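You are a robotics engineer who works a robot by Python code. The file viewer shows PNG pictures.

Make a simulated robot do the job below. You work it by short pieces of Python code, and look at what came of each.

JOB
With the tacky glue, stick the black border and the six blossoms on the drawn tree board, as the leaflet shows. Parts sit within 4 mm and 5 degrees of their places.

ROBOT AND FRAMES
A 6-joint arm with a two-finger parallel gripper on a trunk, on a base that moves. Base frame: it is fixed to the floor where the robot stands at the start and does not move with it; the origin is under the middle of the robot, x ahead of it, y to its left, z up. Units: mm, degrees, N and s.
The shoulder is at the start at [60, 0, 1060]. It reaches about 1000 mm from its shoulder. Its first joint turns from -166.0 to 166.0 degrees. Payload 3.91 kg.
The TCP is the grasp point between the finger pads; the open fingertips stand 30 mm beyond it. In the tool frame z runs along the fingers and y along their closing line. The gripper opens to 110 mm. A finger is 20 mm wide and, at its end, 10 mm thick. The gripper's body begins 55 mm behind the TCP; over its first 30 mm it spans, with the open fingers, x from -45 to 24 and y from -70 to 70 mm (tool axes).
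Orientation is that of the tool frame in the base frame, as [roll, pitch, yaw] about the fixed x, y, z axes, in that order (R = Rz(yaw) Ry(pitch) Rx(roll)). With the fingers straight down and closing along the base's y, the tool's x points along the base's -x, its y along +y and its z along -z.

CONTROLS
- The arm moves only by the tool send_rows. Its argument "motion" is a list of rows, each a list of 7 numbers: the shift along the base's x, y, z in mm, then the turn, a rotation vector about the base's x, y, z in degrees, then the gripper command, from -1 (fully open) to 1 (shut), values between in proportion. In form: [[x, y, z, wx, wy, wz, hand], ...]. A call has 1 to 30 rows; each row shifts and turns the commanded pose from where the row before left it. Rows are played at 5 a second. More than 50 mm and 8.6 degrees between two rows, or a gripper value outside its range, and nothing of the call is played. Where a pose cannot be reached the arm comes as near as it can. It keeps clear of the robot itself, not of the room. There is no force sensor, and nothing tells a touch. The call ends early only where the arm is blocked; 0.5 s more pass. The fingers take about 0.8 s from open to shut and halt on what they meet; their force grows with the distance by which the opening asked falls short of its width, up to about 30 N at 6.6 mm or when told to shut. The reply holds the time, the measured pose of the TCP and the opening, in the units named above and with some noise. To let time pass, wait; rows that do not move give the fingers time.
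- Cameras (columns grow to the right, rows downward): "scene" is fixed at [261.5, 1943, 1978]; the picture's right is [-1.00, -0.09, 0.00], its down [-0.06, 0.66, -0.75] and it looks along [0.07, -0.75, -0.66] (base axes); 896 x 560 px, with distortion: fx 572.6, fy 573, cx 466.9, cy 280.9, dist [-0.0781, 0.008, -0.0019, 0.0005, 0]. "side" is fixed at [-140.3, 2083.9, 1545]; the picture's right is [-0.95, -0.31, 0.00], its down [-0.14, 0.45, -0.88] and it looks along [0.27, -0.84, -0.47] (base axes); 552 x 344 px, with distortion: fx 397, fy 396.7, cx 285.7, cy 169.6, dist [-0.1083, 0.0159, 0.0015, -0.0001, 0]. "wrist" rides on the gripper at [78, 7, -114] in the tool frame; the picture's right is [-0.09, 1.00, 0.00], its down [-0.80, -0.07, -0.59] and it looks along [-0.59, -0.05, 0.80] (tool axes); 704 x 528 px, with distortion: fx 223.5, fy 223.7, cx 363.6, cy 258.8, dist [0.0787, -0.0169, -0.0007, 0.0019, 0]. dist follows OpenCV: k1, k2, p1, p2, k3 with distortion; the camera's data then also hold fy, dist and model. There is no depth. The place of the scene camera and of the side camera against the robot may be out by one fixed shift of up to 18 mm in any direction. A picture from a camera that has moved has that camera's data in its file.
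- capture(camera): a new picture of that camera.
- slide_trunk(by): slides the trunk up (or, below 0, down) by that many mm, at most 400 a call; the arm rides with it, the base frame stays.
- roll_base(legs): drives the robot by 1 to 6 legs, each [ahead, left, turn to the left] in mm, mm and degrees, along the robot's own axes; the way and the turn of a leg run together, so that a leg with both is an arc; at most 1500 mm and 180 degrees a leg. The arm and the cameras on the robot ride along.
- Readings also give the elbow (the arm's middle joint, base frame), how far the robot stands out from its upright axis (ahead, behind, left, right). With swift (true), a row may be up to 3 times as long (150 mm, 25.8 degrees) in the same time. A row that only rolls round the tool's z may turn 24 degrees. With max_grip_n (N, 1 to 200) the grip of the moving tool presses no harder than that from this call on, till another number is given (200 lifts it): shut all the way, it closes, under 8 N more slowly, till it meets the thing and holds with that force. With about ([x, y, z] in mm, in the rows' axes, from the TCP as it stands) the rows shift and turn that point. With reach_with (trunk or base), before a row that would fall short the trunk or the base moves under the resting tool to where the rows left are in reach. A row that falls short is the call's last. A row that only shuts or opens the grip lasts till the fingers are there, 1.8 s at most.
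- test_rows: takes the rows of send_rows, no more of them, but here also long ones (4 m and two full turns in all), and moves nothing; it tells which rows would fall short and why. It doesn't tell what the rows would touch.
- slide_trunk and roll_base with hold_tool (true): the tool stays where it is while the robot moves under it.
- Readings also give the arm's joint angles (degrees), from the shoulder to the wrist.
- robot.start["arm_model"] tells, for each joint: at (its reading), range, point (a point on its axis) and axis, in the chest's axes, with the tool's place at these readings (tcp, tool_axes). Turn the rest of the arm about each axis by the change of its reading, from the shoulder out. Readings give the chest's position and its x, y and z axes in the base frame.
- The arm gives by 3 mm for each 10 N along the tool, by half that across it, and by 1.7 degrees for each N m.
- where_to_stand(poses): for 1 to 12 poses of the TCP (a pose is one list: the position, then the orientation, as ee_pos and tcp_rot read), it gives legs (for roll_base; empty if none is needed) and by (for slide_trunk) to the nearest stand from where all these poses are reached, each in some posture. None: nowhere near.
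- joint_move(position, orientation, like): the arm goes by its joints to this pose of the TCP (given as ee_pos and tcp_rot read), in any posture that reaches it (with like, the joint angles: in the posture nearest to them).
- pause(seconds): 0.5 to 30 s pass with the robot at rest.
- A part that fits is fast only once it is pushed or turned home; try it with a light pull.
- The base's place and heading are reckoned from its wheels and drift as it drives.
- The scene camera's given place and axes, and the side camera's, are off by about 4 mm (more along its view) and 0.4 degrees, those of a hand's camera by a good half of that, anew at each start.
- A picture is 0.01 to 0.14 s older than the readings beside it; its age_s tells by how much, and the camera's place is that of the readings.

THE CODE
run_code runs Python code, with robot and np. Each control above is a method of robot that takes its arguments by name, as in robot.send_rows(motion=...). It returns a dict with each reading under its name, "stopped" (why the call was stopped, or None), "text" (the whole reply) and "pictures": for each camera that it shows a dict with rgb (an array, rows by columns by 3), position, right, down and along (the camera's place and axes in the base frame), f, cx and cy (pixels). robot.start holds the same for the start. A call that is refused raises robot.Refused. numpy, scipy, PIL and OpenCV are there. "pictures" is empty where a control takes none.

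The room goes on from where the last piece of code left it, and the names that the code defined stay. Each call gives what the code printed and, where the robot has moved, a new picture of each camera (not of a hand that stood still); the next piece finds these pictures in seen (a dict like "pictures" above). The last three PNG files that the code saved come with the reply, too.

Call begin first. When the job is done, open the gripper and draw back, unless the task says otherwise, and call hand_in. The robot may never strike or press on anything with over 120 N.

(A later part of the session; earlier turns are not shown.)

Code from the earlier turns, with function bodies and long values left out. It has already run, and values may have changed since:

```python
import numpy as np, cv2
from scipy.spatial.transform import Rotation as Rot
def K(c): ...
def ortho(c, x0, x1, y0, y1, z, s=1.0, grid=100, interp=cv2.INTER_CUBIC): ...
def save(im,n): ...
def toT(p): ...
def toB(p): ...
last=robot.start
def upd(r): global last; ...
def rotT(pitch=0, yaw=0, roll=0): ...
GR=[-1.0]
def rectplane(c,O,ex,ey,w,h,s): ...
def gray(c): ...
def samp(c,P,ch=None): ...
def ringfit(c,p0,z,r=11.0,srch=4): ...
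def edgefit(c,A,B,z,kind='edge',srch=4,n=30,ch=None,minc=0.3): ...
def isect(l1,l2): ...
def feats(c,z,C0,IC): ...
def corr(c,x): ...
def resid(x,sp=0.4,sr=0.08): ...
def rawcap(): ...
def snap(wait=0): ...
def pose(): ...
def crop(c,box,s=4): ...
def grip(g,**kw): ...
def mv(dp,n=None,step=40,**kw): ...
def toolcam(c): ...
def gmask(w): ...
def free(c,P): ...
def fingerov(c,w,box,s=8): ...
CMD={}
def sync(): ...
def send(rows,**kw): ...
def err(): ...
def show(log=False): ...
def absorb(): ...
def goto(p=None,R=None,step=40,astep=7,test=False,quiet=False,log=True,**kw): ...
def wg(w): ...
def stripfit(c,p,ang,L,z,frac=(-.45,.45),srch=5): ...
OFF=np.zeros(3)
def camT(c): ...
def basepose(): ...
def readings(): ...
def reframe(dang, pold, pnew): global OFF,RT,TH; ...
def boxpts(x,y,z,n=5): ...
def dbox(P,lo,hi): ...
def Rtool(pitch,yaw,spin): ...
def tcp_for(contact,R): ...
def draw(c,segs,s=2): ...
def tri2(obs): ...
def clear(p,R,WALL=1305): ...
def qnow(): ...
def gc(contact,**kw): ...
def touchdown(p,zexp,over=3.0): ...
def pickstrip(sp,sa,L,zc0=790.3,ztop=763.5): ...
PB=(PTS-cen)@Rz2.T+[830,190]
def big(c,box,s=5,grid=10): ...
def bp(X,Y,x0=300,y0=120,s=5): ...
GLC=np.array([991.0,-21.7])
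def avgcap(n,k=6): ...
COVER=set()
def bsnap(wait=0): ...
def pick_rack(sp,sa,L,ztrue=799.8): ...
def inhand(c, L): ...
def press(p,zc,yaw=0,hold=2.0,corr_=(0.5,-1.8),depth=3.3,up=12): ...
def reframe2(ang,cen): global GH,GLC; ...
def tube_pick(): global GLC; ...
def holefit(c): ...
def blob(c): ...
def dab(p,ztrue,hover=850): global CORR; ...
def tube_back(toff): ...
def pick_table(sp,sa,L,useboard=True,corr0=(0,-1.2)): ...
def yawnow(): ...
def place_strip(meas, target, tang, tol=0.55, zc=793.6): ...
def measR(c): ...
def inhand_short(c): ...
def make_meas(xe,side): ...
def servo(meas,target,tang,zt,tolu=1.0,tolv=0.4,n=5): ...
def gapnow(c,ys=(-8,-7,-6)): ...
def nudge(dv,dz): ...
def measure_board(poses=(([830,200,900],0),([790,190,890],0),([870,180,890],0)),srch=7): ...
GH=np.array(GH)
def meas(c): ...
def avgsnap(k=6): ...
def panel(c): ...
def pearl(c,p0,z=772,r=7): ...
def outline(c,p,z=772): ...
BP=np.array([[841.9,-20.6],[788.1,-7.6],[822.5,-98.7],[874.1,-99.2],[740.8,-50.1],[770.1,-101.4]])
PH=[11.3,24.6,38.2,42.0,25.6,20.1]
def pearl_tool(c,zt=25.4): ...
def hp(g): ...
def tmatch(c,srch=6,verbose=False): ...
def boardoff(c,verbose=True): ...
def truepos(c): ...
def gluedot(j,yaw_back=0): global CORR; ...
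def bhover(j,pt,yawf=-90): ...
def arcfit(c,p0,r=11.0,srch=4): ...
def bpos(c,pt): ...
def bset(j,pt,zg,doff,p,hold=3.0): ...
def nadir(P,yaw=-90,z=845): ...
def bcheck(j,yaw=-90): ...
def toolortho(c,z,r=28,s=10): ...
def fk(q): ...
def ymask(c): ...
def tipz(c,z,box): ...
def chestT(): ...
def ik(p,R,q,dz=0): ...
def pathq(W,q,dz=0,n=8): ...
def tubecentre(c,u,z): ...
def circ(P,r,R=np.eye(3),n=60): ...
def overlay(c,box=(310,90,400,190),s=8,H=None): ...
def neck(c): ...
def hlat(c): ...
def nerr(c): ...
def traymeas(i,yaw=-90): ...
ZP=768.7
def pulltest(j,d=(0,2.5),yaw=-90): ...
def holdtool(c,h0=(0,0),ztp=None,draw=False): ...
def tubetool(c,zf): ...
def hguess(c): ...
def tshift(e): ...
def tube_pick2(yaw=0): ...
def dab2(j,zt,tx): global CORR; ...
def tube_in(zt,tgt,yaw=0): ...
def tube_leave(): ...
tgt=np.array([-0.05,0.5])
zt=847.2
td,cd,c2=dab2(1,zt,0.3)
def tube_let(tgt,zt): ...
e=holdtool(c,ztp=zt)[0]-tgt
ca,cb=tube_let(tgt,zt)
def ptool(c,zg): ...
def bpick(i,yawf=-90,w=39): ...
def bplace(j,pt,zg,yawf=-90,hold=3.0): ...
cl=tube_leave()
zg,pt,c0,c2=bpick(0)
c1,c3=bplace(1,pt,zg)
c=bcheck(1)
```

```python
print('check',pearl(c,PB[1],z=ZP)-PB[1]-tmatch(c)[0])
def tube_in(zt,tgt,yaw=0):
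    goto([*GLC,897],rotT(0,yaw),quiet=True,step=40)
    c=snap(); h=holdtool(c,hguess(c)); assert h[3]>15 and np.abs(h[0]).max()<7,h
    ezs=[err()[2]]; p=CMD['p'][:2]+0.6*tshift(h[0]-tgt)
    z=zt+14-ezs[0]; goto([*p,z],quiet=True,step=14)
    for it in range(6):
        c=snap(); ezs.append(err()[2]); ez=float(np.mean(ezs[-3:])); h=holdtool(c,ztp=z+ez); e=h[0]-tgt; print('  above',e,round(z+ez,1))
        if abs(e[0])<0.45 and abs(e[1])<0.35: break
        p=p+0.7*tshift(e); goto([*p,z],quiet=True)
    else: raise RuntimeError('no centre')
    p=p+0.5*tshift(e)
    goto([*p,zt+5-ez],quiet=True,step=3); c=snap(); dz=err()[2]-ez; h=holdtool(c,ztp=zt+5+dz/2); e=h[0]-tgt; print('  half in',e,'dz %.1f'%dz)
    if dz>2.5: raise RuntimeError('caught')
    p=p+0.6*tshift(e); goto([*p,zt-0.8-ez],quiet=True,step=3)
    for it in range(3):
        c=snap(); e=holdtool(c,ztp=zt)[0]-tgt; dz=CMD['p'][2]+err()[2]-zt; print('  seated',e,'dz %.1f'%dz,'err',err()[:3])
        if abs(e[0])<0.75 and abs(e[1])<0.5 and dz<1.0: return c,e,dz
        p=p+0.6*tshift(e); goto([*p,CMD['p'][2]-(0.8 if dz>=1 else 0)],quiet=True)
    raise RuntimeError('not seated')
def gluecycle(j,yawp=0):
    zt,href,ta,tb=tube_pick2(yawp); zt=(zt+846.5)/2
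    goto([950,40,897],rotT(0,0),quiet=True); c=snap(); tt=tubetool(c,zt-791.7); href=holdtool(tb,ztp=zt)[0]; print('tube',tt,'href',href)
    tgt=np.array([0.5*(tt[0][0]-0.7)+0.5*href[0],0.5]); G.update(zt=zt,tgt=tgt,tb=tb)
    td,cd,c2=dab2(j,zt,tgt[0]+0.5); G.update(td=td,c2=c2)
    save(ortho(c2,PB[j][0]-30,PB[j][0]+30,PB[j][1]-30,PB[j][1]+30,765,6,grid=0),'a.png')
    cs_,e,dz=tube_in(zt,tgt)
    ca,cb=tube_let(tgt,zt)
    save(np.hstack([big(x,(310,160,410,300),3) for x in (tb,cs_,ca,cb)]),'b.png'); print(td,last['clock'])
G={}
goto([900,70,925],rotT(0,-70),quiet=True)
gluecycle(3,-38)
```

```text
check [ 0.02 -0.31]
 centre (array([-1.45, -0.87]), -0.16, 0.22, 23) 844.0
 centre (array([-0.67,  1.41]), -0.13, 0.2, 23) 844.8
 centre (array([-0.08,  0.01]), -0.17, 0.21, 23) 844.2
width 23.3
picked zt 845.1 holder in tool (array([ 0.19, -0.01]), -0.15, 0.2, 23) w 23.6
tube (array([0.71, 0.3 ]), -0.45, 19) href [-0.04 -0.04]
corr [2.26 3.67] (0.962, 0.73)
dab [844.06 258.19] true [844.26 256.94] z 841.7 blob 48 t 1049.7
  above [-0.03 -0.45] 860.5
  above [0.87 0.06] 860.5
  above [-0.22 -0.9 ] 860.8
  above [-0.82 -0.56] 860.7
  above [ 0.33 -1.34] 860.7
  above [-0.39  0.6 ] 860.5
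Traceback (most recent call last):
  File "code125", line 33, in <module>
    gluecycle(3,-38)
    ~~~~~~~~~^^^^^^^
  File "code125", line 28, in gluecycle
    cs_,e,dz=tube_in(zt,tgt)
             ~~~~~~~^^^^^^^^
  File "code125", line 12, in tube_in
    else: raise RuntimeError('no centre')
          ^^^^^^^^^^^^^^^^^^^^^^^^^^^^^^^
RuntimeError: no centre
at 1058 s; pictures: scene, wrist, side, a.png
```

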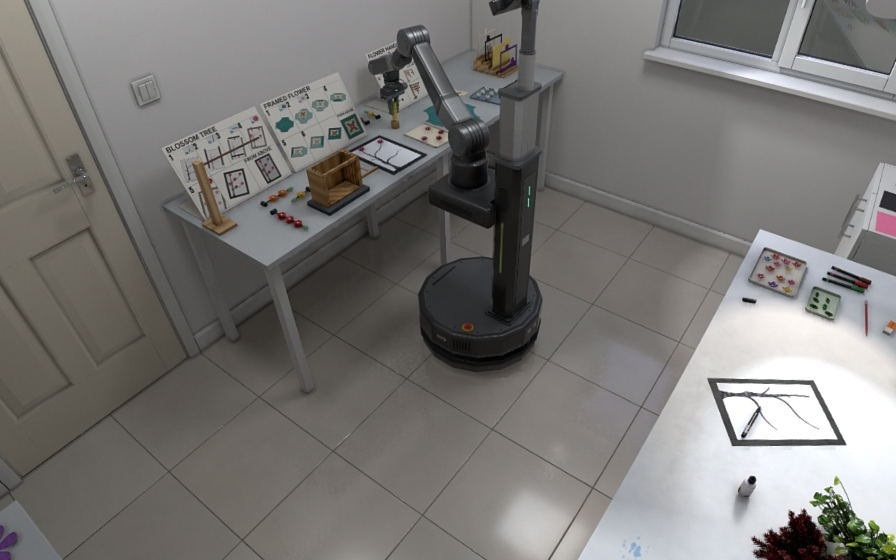

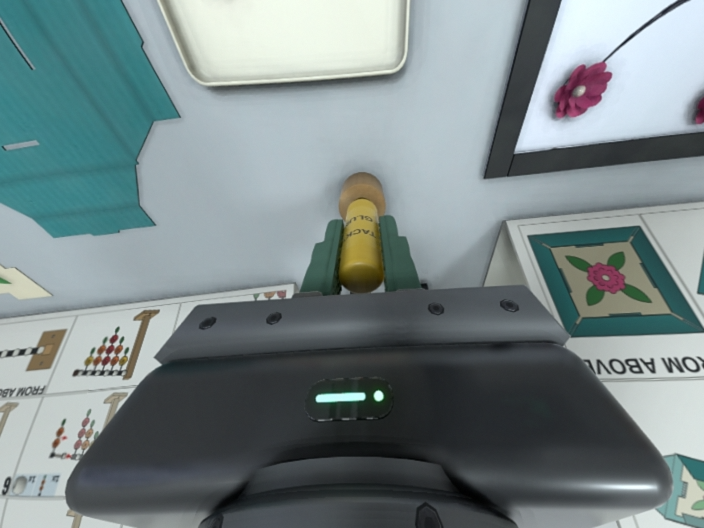

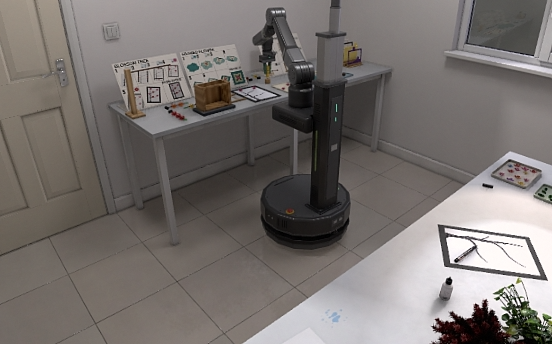

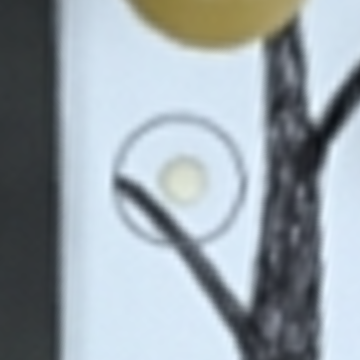

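```python
def tube_down(zt,tgt,ez):
    p=CMD['p'][:2].copy()
    for tr in range(4):
        goto([*p,zt+5-ez],quiet=True,step=3); c=snap(); dz=err()[2]-ez; h=holdtool(c,ztp=zt+5+dz/2); e=h[0]-tgt; print('  half in',e,'dz %.1f'%dz)
        if dz<2.3: break
        goto([*p,zt+12-ez],quiet=True); p=p+0.8*tshift(e); goto([*p,zt+12-ez],quiet=True)
    else: raise RuntimeError('caught')
    p=p+0.6*tshift(e); goto([*p,zt-0.8-ez],quiet=True,step=3)
    for it in range(4):
        c=snap(); e=holdtool(c,ztp=zt)[0]-tgt; dz=CMD['p'][2]+err()[2]-zt; print('  seated',e,'dz %.1f'%dz,'err',err()[:3])
        if abs(e[0])<0.8 and abs(e[1])<0.6 and dz<1.2: return c,e,dz
        p=p+0.6*tshift(e); goto([*p,CMD['p'][2]-(0.8 if dz>=1.2 else 0)],quiet=True)
    raise RuntimeError('not seated')
def tube_in(zt,tgt,yaw=0):
    goto([*GLC,897],rotT(0,yaw),quiet=True,step=40)
    c=snap(); h=holdtool(c,hguess(c)); assert h[3]>15 and np.abs(h[0]).max()<7,h
    ezs=[err()[2]]; p=CMD['p'][:2]+0.6*tshift(h[0]-tgt)
    z=zt+14-ezs[0]; goto([*p,z],quiet=True,step=14)
    for it,k in enumerate((0.9,0.6,0.5,0.4)):
        c=snap(); ezs.append(err()[2]); ez=float(np.mean(ezs[-3:])); h=holdtool(c,ztp=z+ez); e=h[0]-tgt; print('  above',e,round(z+ez,1))
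        if np.hypot(*e)<0.6: break
        p=p+k*tshift(e); goto([*p,z],quiet=True)
    return tube_down(zt,tgt,ez)
zt,tgt=G['zt'],G['tgt']; ez=860.6-CMD['p'][2]; print(zt,tgt,ez)
cs_,e,dz=tube_down(zt,tgt,ez)
ca,cb=tube_let(tgt,zt)
save(np.hstack([big(x,(310,160,410,300),3) for x in (G['tb'],cs_,ca,cb)]),'b.png'); print(G['td'],last['clock'])
```

```text
845.8051671691312 [-0.01  0.5 ] 0.49561348445161
  half in [-0.34  0.58] dz 0.4
  seated [-0.44  0.79] dz 0.6 err [ 0.74 -2.22  1.87]
  seated [-0.62  0.66] dz 0.5 err [ 0.46 -2.58  1.78]
  seated [ 0.59 -0.22] dz 0.5 err [ 1.11 -1.92  1.79]
width 23.6
  eased [ 0.58 -0.25] 846.1 [ 1.12 -1.92  1.79]
width 28.8
  open [-0.11 -0.35] 844.9 [ 1.47 -3.05  0.49]
1050.4 1063.6
at 1064 s; pictures: scene, wrist, side, b.png
```

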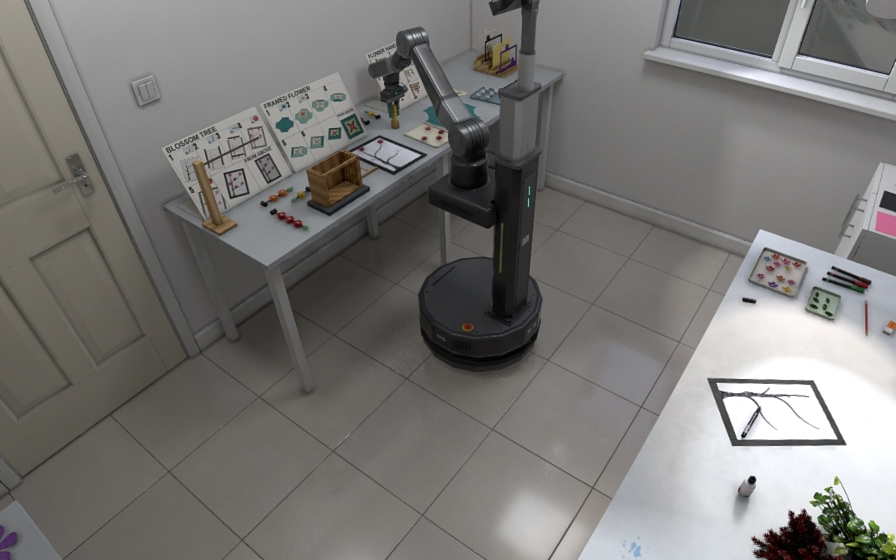

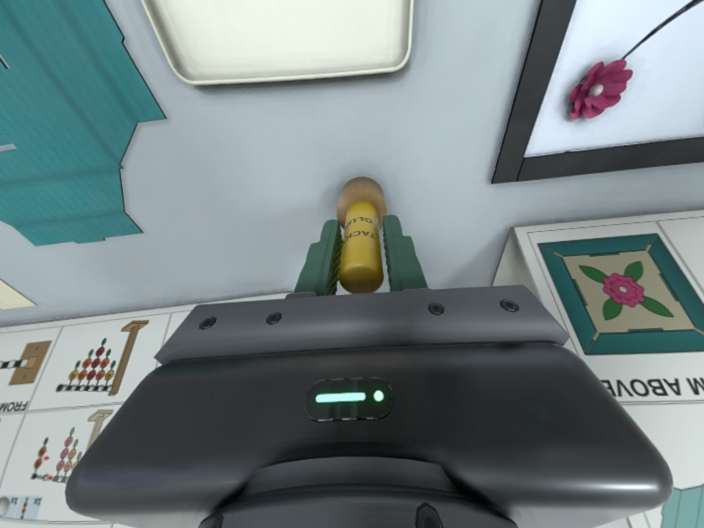

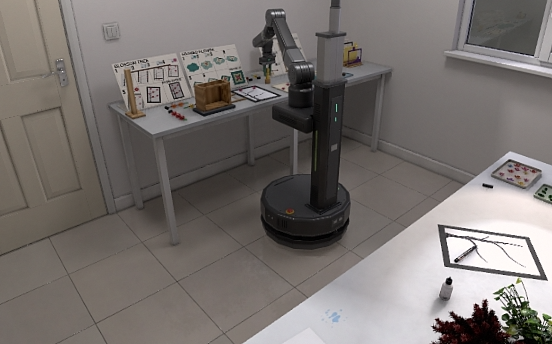

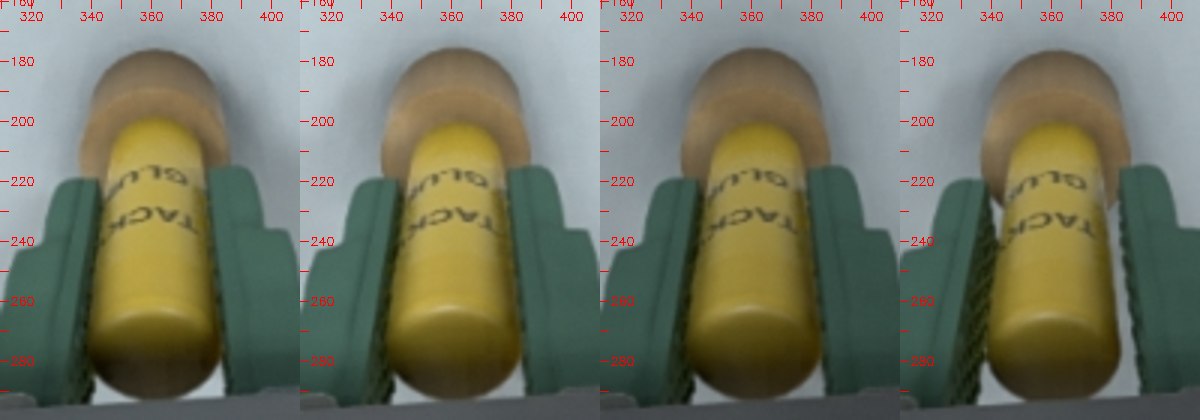

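```python
def bcheck(j,yaw=-90,z=845):
    c=nadir(PB[j],yaw,z); pp=pearl(c,PB[j],z=ZP); r,h=outline(c,pp); d=np.zeros(2) if c['d'] is not None else tmatch(c)[0]
    print(j,'err',pp-PB[j]-d,'phase %.1f'%(np.degrees(np.angle(h[2]))/6%60),'amp %.2f'%abs(h[2]),'board',c['d'],c['bos'])
    return c
cl=tube_leave()
zg,pt,c0,c2=bpick(1)
c1,c3=bplace(3,pt,zg)
c=bcheck(3)
save(np.hstack([big(x,(270,150,460,300),2) for x in (cl,c2,c1)]),'a.png'); print(G['td'],last['clock'])
```

```text
width 43.7
pearl [790.05  -7.72] e [1.74 4.15]
width 29.0
z 799.6 799.2 w 29.0 in hand [-0.59  0.41] t 1073.6
hover [ 1.79 -4.38] (0.96, 0.46) arc (array([0.5, 0. ]), 30)
low [ 0.64 -1.2 ]
low [0.63 1.04]
low [-0.33 -0.63]
pressed [-0.87  1.01] z err 3.5 free 1.5 in hand [-0.83  0.45] t 1080.3
width 38.1
pearl [-0.85  0.72] [0.12 2.33]
3 err [-2.09  0.81] phase 29.0 amp 0.84 board [2.3  3.08] (0.958, 0.88)
1050.4 1087.0
at 1087 s; pictures: scene, wrist, side, a.png
```

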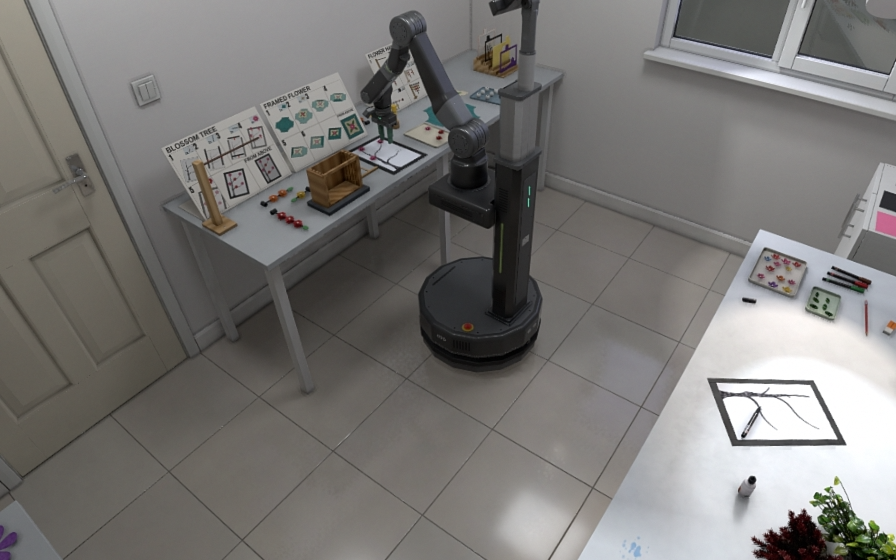

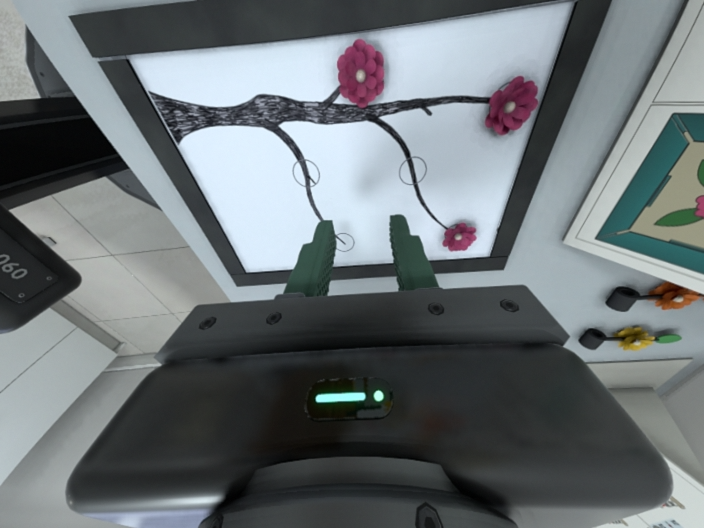

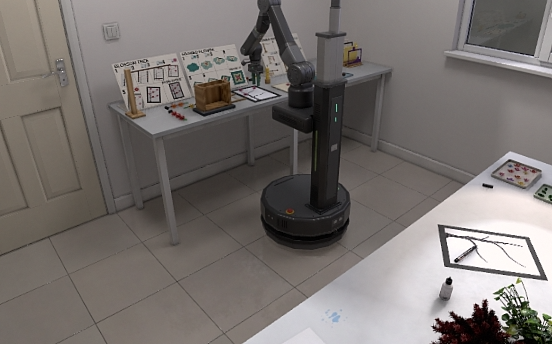

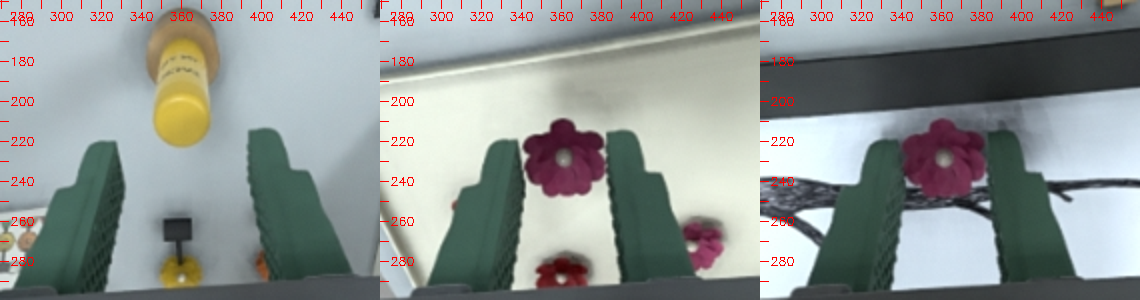

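```python
goto([850,150,925],rotT(0,-70),quiet=True)
gluecycle(4,16)
```

```text
centre (array([ 2.91, -0.34]), -0.18, 0.2, 23) 847.0
 centre (array([-0.04, -0.22]), -0.22, 0.18, 23) 848.8
 centre (array([-0.02,  1.02]), -0.26, 0.17, 23) 846.6
 centre (array([-0.28,  1.43]), -0.29, 0.18, 23) 847.4
width 23.7
picked zt 847.2 holder in tool (array([0.05, 0.12]), -0.29, 0.18, 23) w 23.7
tube (array([-0.53,  0.43]), -0.47, 19) href [0.16 0.13]
corr [0.93 6.31] (0.964, 0.89)
dab [812.75 133.09] true [813.19 134.11] z 841.4 blob 33 t 1105.6
  above [-0.85 -0.95] 861.1
  above [-0.67 -0.41] 861.1
  above [-0.63 -0.44] 861.3
  above [0.01 0.1 ] 861.6
  half in [0.75 0.24] dz -0.2
  seated [1.04 0.25] dz 0.9 err [ 2.24 -0.4   2.32]
  seated [0.85 0.19] dz 0.9 err [ 2.9  -0.49  2.26]
  seated [0.31 0.03] dz 0.7 err [ 2.98 -0.49  2.13]
width 23.7
  eased [0.36 0.05] 847.5 [ 2.94 -0.52  2.13]
width 28.0
  open [-1.35 -0.39] 845.3 [ 1.82 -0.86  0.  ]
1106.3 1115.2
at 1115 s; pictures: scene, wrist, side, a.png, b.png
```

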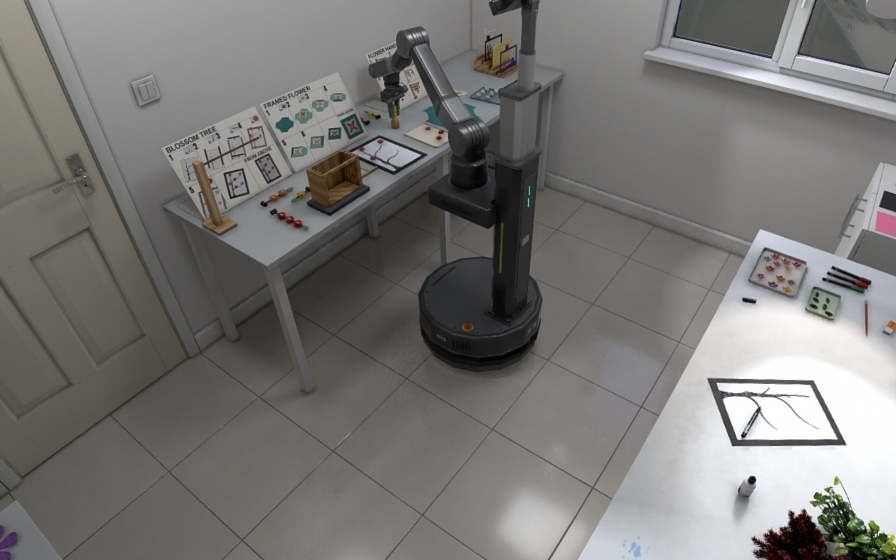

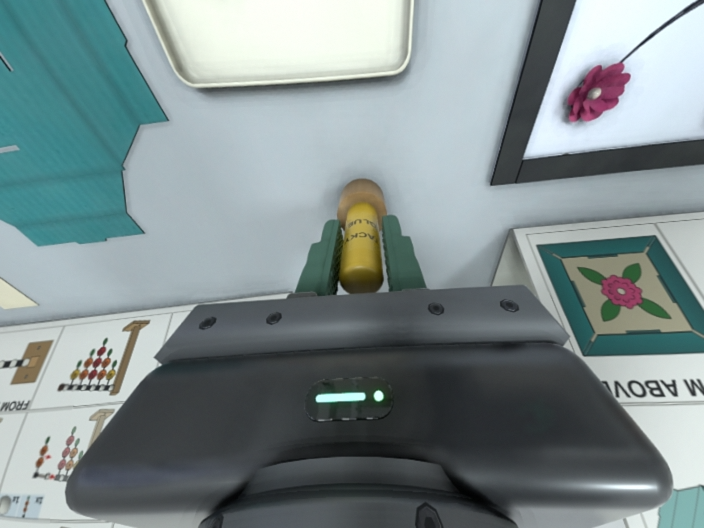

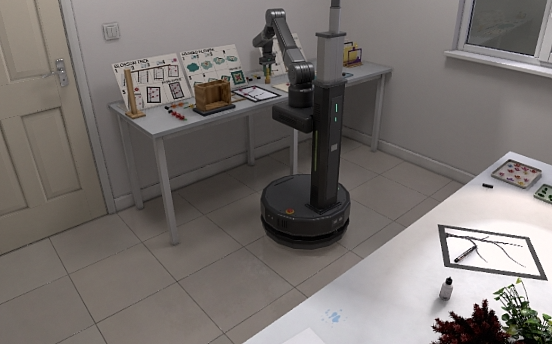

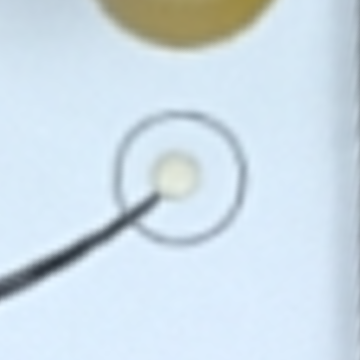

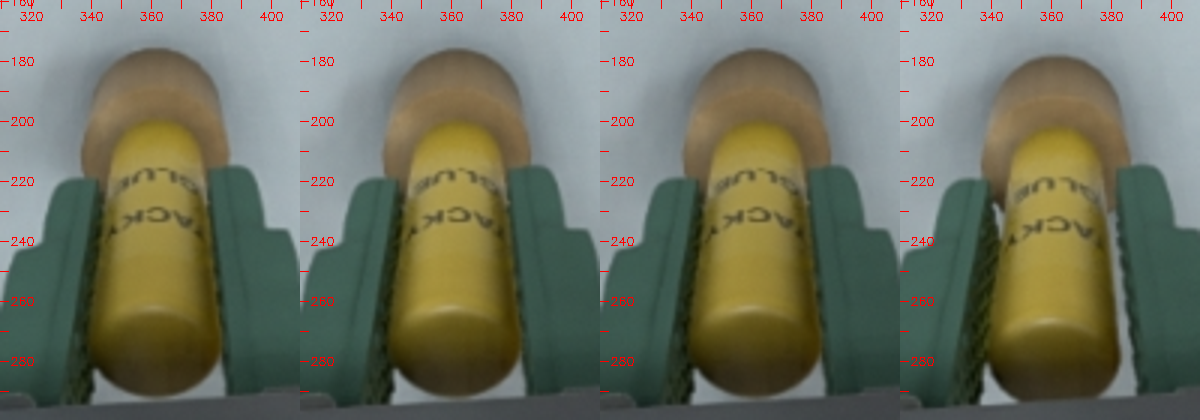

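```python
cl=tube_leave()
zg,pt,c0,c2=bpick(3)
c1,c3=bplace(4,pt,zg)
c=bcheck(4,yaw=0,z=860)
save(np.hstack([big(x,(270,150,460,300),2) for x in (cl,c2,c1)]),'a.png'); print(G['td'],last['clock'])
```

```text
width 43.7
pearl [843.4  -89.61] e [-1.63  1.52]
width 29.3
z 799.0 798.8 w 29.3 in hand [1.05 0.35] t 1125.1
hover [ 1.5  -0.12] (0.947, 0.51) arc (None, 0)
low [-0.48 -0.18]
pressed [-0.51  0.35] z err 2.4 free 0.8 in hand [0.76 0.39] t 1130.0
width 38.2
pearl [-1.13 -0.72] [0.29 2.06]
4 err [-0.79 -0.7 ] phase 29.2 amp 0.70 board [1.01 2.1 ] (0.987, 0.52)
1106.3 1139.1
at 1139 s; pictures: scene, wrist, side, a.png
```

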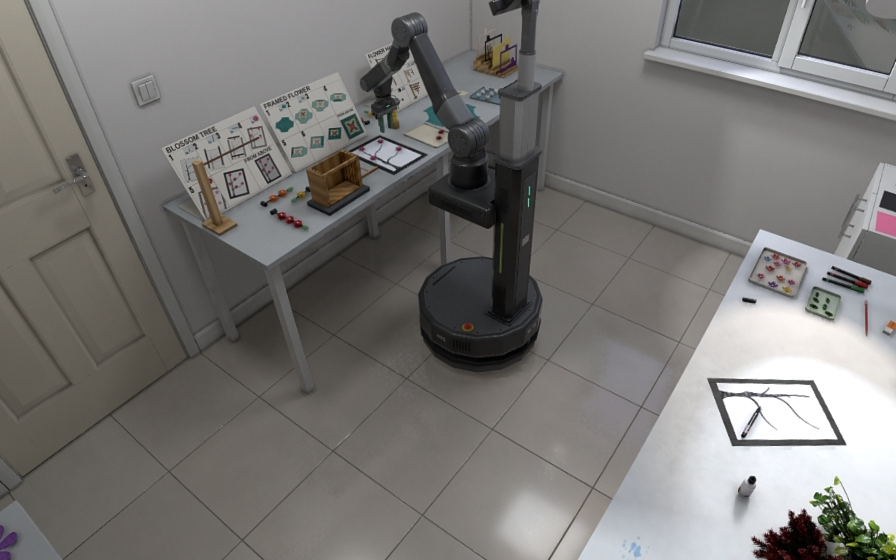

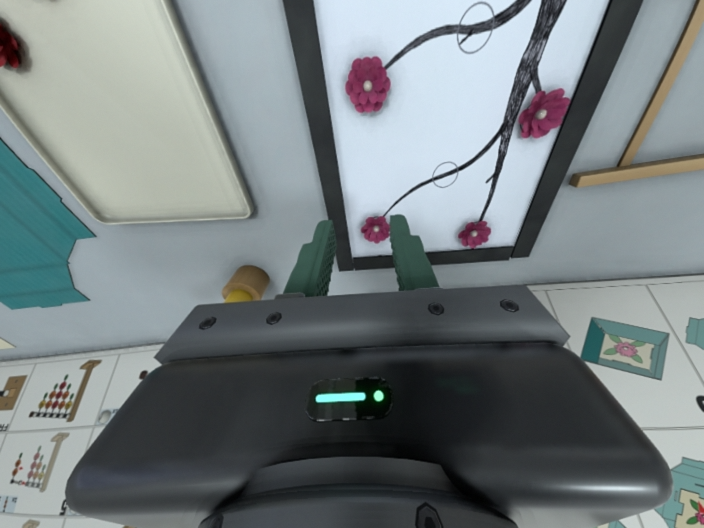

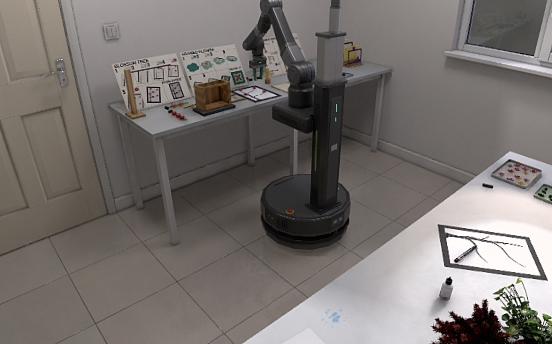

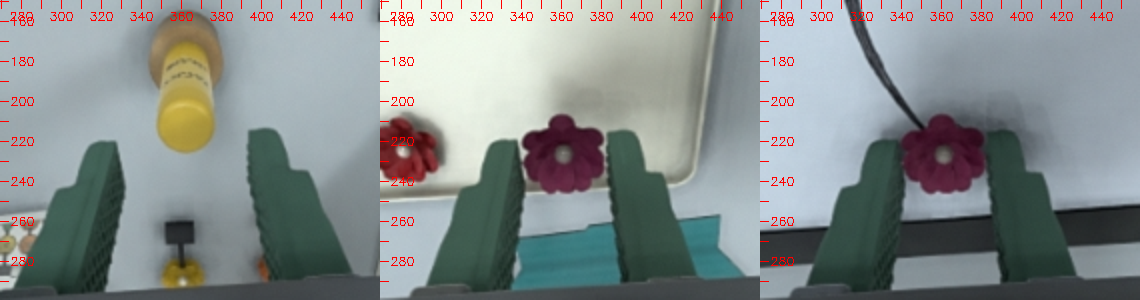

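```python
ims=[]
for j,d in ((1,(0,-2.5)),(3,(0,-2.5)),(4,(0,2.5))):
    if j==4: upd(robot.pause(seconds=15))
    cs=pulltest(j,d); ims.append(np.hstack([big(c,(250,60,470,260),3) for c in (cs[0],cs[3])]))
    a=cv2.cvtColor(cs[0]['rgb'],cv2.COLOR_RGB2GRAY); b=cv2.cvtColor(cs[3]['rgb'],cv2.COLOR_RGB2GRAY)
    ims[-1]=np.dstack([a,b,b])[:300]
save(np.vstack(ims),'a.png'); print(last['clock'])
```

```text
width 29.4
width 38.3
rel [ 1.01 -1.12] tcp on board [926.37 132.41 799.49] board [2.28 2.34] (0.966, 0.54)
rel [ 0.66 -0.67] tcp on board [924.81 132.53 798.41] board [1.59 2.27] (0.971, 0.53)
rel [ 0.94 -1.21] tcp on board [925.12 132.15 798.81] board [ 0.99 -0.68] (0.971, 0.42)
rel [ 0.86 -1.36] tcp on board [925.1  132.12 799.21] board [ 0.41 -0.62] (0.97, 0.42)
width 29.3
width 38.2
rel [-0.47  0.58] tcp on board [842.21 258.03 799.06] board [1.69 0.46] (0.966, 0.42)
rel [-0.9   0.83] tcp on board [842.52 257.7  798.7 ] board [ 0.6  -0.16] (0.966, 0.44)
rel [-0.61  0.75] tcp on board [842.82 257.91 799.17] board [ 1.61 -2.14] (0.961, 0.45)
rel [-0.61  0.71] tcp on board [842.9  257.89 799.61] board [ 1.51 -2.46] (0.961, 0.43)
width 29.2
width 38.0
rel [-1.12 -0.56] tcp on board [812.5 133.5 799.5] board [ 2.68 -3.61] (0.943, 0.27)
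rel [-0.94 -0.64] tcp on board [811.62 134.01 799.38] board [ 3.61 -4.39] (0.924, 0.27)
rel [-0.97 -1.42] tcp on board [811.58 133.83 800.43] board [ 4.02 -3.11] (0.914, 0.3)
rel [-1.15 -0.64] tcp on board [811.49 134.06 799.92] board [ 3.45 -1.51] (0.935, 0.36)
1181.8
at 1182 s; pictures: scene, wrist, side, a.png
```

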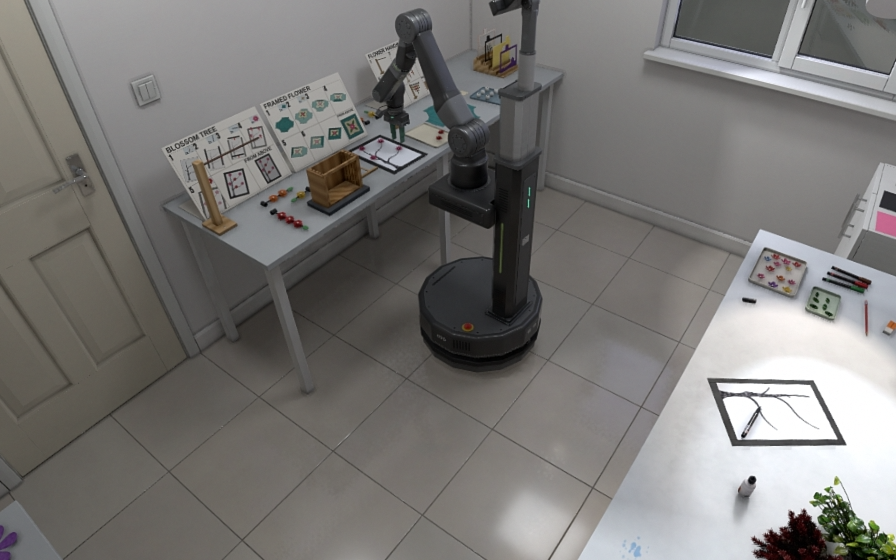

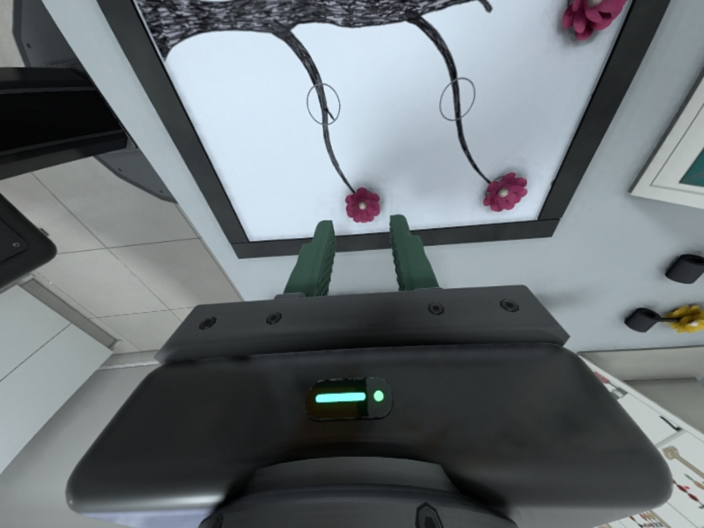

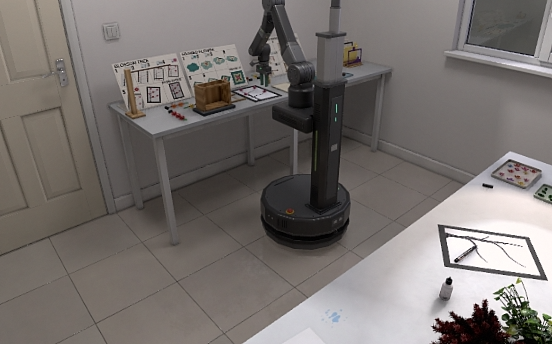

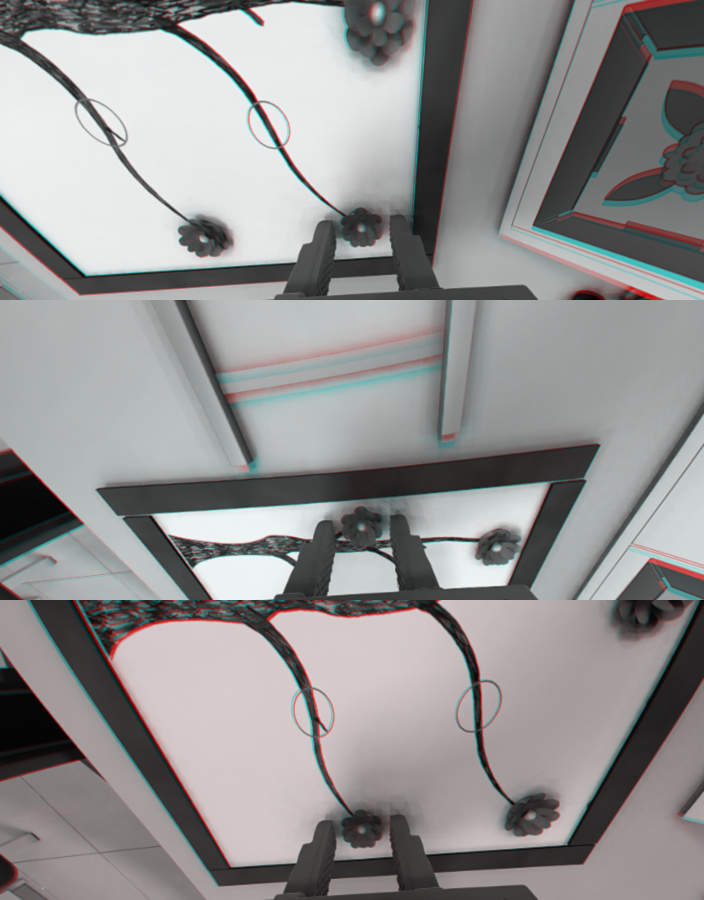

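```python
def boardpose(c):
    best=[]
    for a in np.arange(-1.5,1.51,0.5):
        R=Rot.from_euler('z',-a,degrees=True).as_matrix(); o=np.array([830,190,0.]); d=dict(c); d['position']=o+R@(c['position']-o)
        for k in ('right','down','along'): d[k]=R@c[k]
        r=tmatch(d,7); best.append((r[1],a,r[0]))
    i=int(np.argmax([b[0] for b in best])); i=min(max(i,1),len(best)-2); s=[b[0] for b in best[i-1:i+2]]
    return round(best[i][1]+0.5*0.5*(s[0]-s[2])/(s[0]-2*s[1]+s[2]),2),best[i][2],round(s[1],3)
goto([810,150,880],rotT(0,-90),quiet=True); c=snap(0.5); print(boardpose(c),[ringfit(c,PB[k],765,srch=7)[:2]-PB[k] for k in (2,5) if ringfit(c,PB[k],765,srch=7) is not None])
goto([830,170,890],quiet=True); c=snap(0.5); print(boardpose(c))
traymeas(4); c=traymeas(5)
```

```text
(np.float64(0.48), array([3.56, 0.06]), 0.976) [array([3.42, 0.55]), array([3.62, 0.1 ])]
(np.float64(0.42), array([ 2.92, -1.43]), 0.979)
4 [740.72 -50.73] was [740.8 -50.1] phase 25.3 was 25.6 amp 0.72
5 [ 771.43 -100.63] was [ 770.1 -101.4] phase 20.2 was 20.1 amp 0.70
at 1189 s; pictures: scene, wrist, side
```

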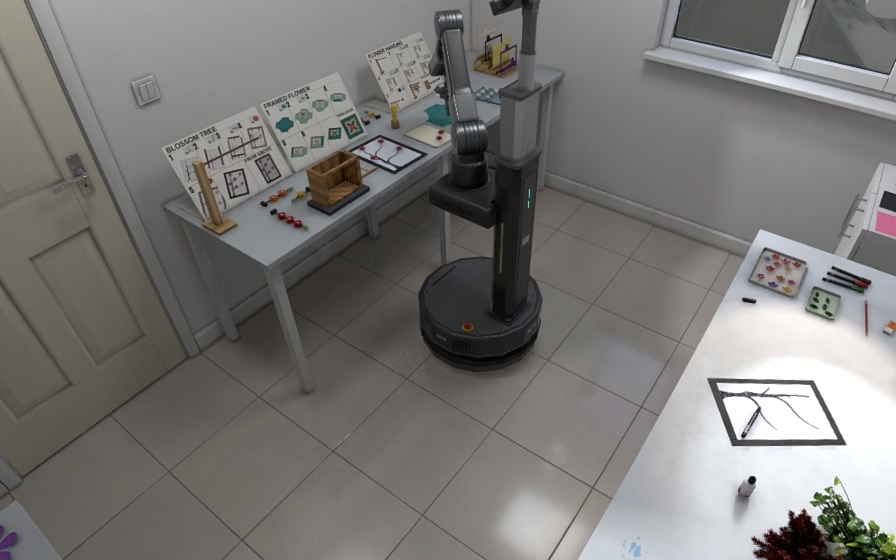

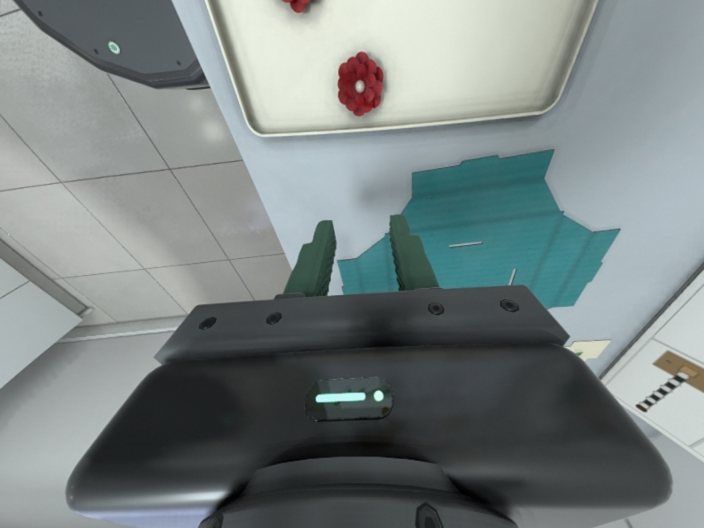

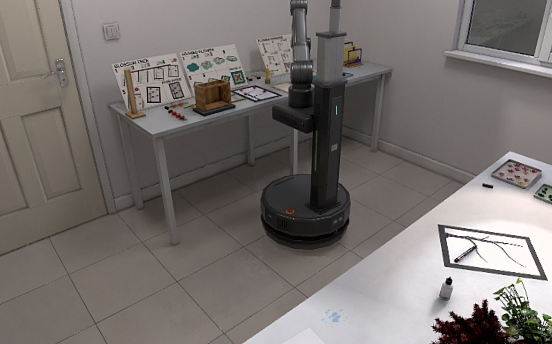

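```python
bb=[toB(np.r_[q,0]-OFF) for q in BP]
reframe2(0.45,np.array([833.2,189.3]))
BP=np.array([(toT(q)+OFF)[:2] for q in bb]); PH=[x-0.45 for x in PH]; print(BP,GH,GLC,CMD['p'],yawnow())
print(ortho(c,680,800,-140,0,772,1,grid=0).shape)
goto([800,-80,925],rotT(0,-70),quiet=True)
gluecycle(2,0)
```

```text
[[836.51 -18.9 ]
 [783.35  -6.54]
 [817.04 -97.91]
 [837.11 -88.78]
 [735.64 -49.3 ]
 [765.96 -99.44]] [981.39 -20.25] [980.45 -17.65] [ 757.02 -176.14  845.  ] -90.44999999999993
(120, 140, 3)
 centre (array([0.6 , 0.81]), -0.3, 0.18, 23) 845.1
width 23.9
picked zt 845.0 holder in tool (array([0.81, 0.61]), -0.27, 0.18, 23) w 24.0
tube (array([0.33, 0.32]), -0.47, 19) href [0.56 0.59]
corr [-4.45  0.27] (0.987, 0.59)
dab [879.78 196.82] true [878.93 196.47] z 840.6 blob 44 t 1204.6
  above [-0.42 -1.34] 858.6
  above [-0.35 -0.05] 858.2
  half in [ 0.08 -0.75] dz 0.6
  seated [-0.46 -0.58] dz 0.1 err [ 1.89 -1.18  2.29]
width 24.0
  eased [-0.46 -0.54] 845.2 [ 1.93 -1.2   2.27]
width 27.6
  open [-0.35 -0.86] 845.1 [ 2.17 -1.01  2.16]
1205.3 1212.4
at 1212 s; pictures: scene, wrist, side, a.png, b.png
```

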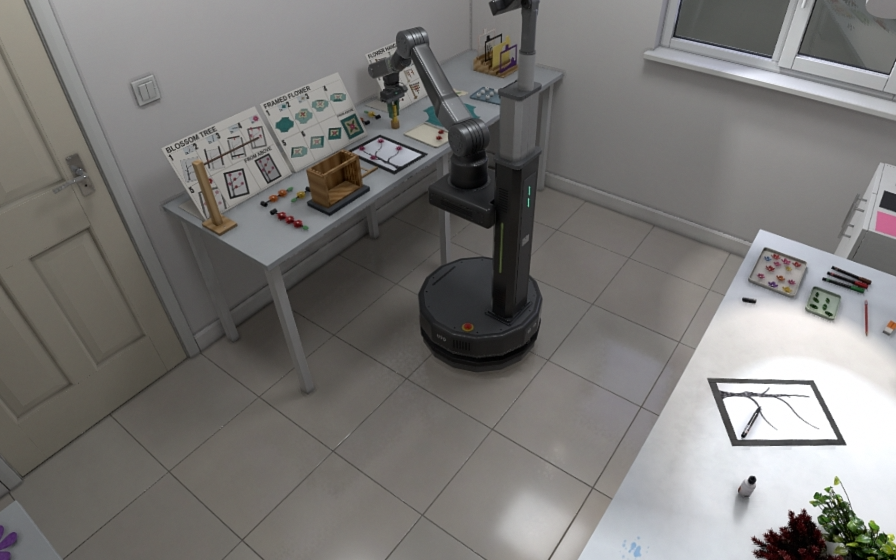

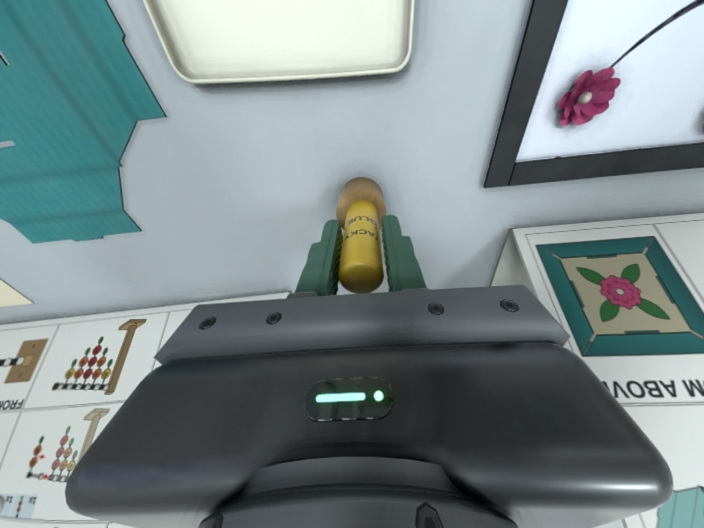

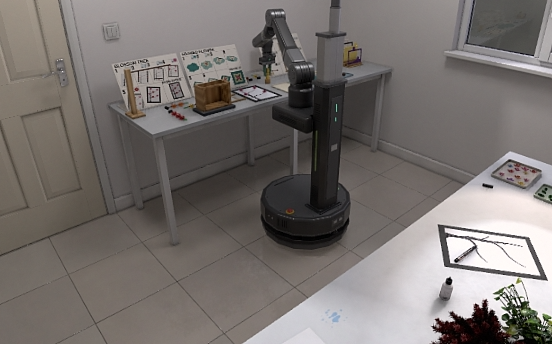

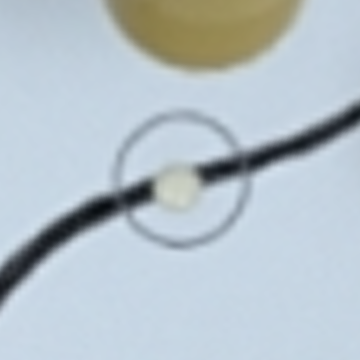

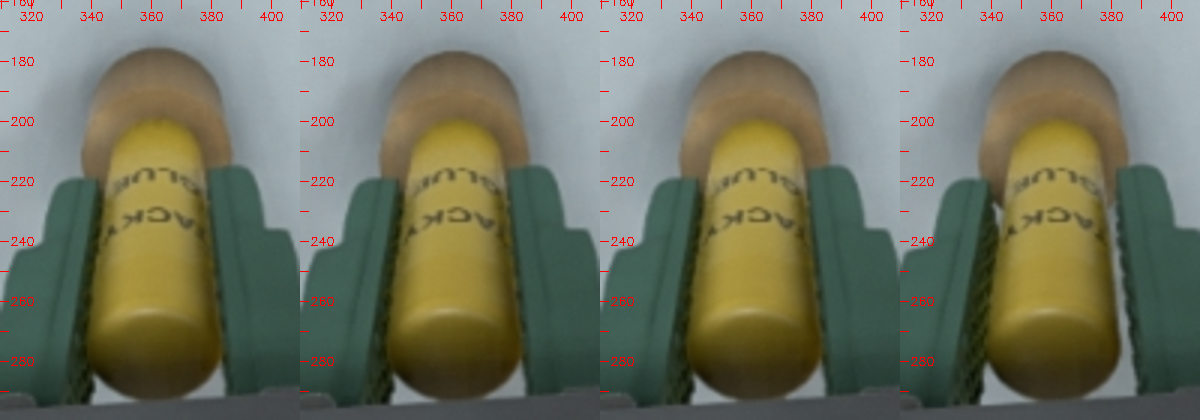

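```python
cl=tube_leave()
zg,pt,c0,c2=bpick(5)
c1,c3=bplace(2,pt,zg)
c=bcheck(2,yaw=0,z=860)
save(np.hstack([big(x,(270,150,460,300),2) for x in (cl,c2,c1)]),'a.png'); print(G['td'],last['clock'])
```

```text
width 43.8
pearl [763.9  -99.29] e [-0.23  3.25]
width 28.9
z 799.2 799.0 w 28.9 in hand [-1.36  0.24] t 1223.5
hover [2.25 1.74] (0.984, 0.76) arc (None, 4)
low [-0.98 -0.21]
low [-1.05 -0.42]
low [ 0.39 -0.1 ]
pressed [ 0.94 -0.57] z err 4.3 free 3.9 in hand [-1.61  0.27] t 1230.3
width 38.0
pearl [ 0.3  -0.39] [0.97 0.06]
2 err [ 0.59 -0.51] phase 32.1 amp 0.65 board [-0.38 -0.64] (0.988, 0.18)
1205.3 1239.2
at 1239 s; pictures: scene, wrist, side, a.png
```

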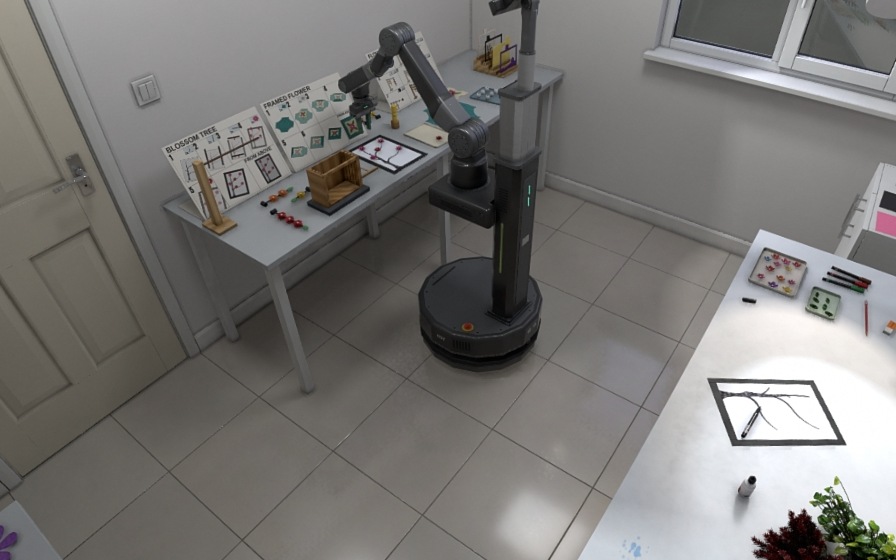

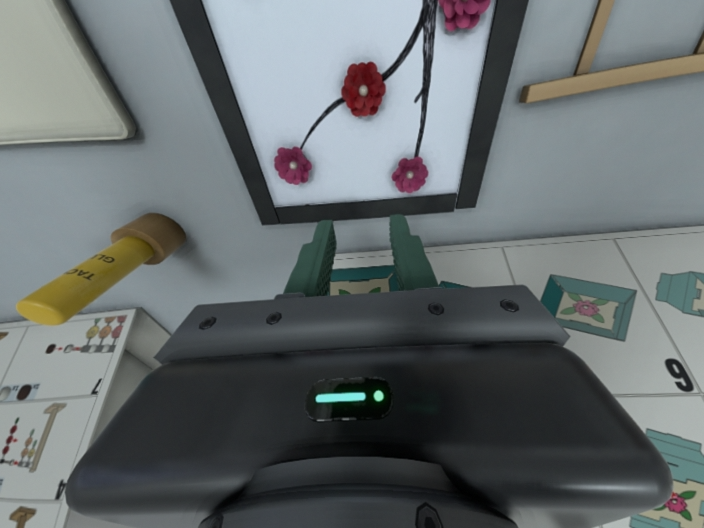

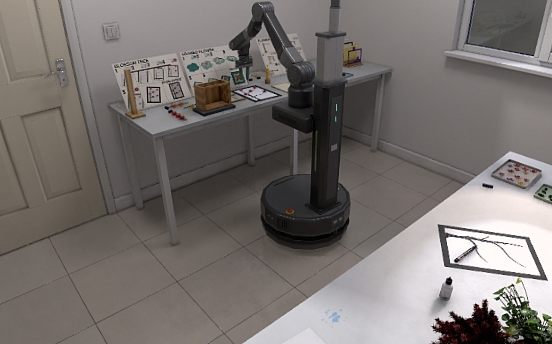

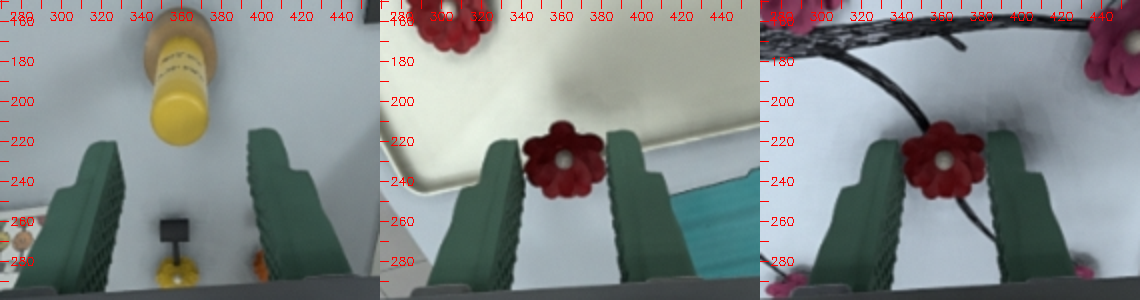

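```python
def repress(j,yaw=-90):
    GR[0]=wg(38)
    goto([*PB[j],840],rotT(0,yaw),quiet=True,max_grip_n=8,astep=8.3); goto([*PB[j],810],quiet=True,step=15)
    c=snap(); pp=pearl(c,PB[j],z=ZP); p=CMD['p'][:2]+pp-c['tp'][:2]; ez=err()[2]
    goto([*p,799.5-ez],quiet=True,step=6); c0=snap(); e0=err()[2]; z=CMD['p'][2]
    grip(1,max_grip_n=5); c1=snap(); e1=err()[2]
    goto([*p,z-2.8],quiet=True,step=1.5); c2=snap(2.5); print('z err',e0,e1,err()[2],ptool(c1,799.5),ptool(c2,799.5))
    goto([*p,z-0.3],quiet=True); grip(wg(38),max_grip_n=8); goto([*p,835],quiet=True,step=15); c=bsnap(); print(pearl(c,PB[j],z=ZP)-PB[j],c['d'],last['clock'])
repress(2)
```

```text
width 29.2
z err 2.3231437572463847 2.054262895106831 3.6846782706791146 [1.8  0.49] [1.39 0.36]
width 38.0
[ 0.87 -0.67] [ 2.56 -1.05] 1250.2
at 1250 s; pictures: scene, wrist, side
```

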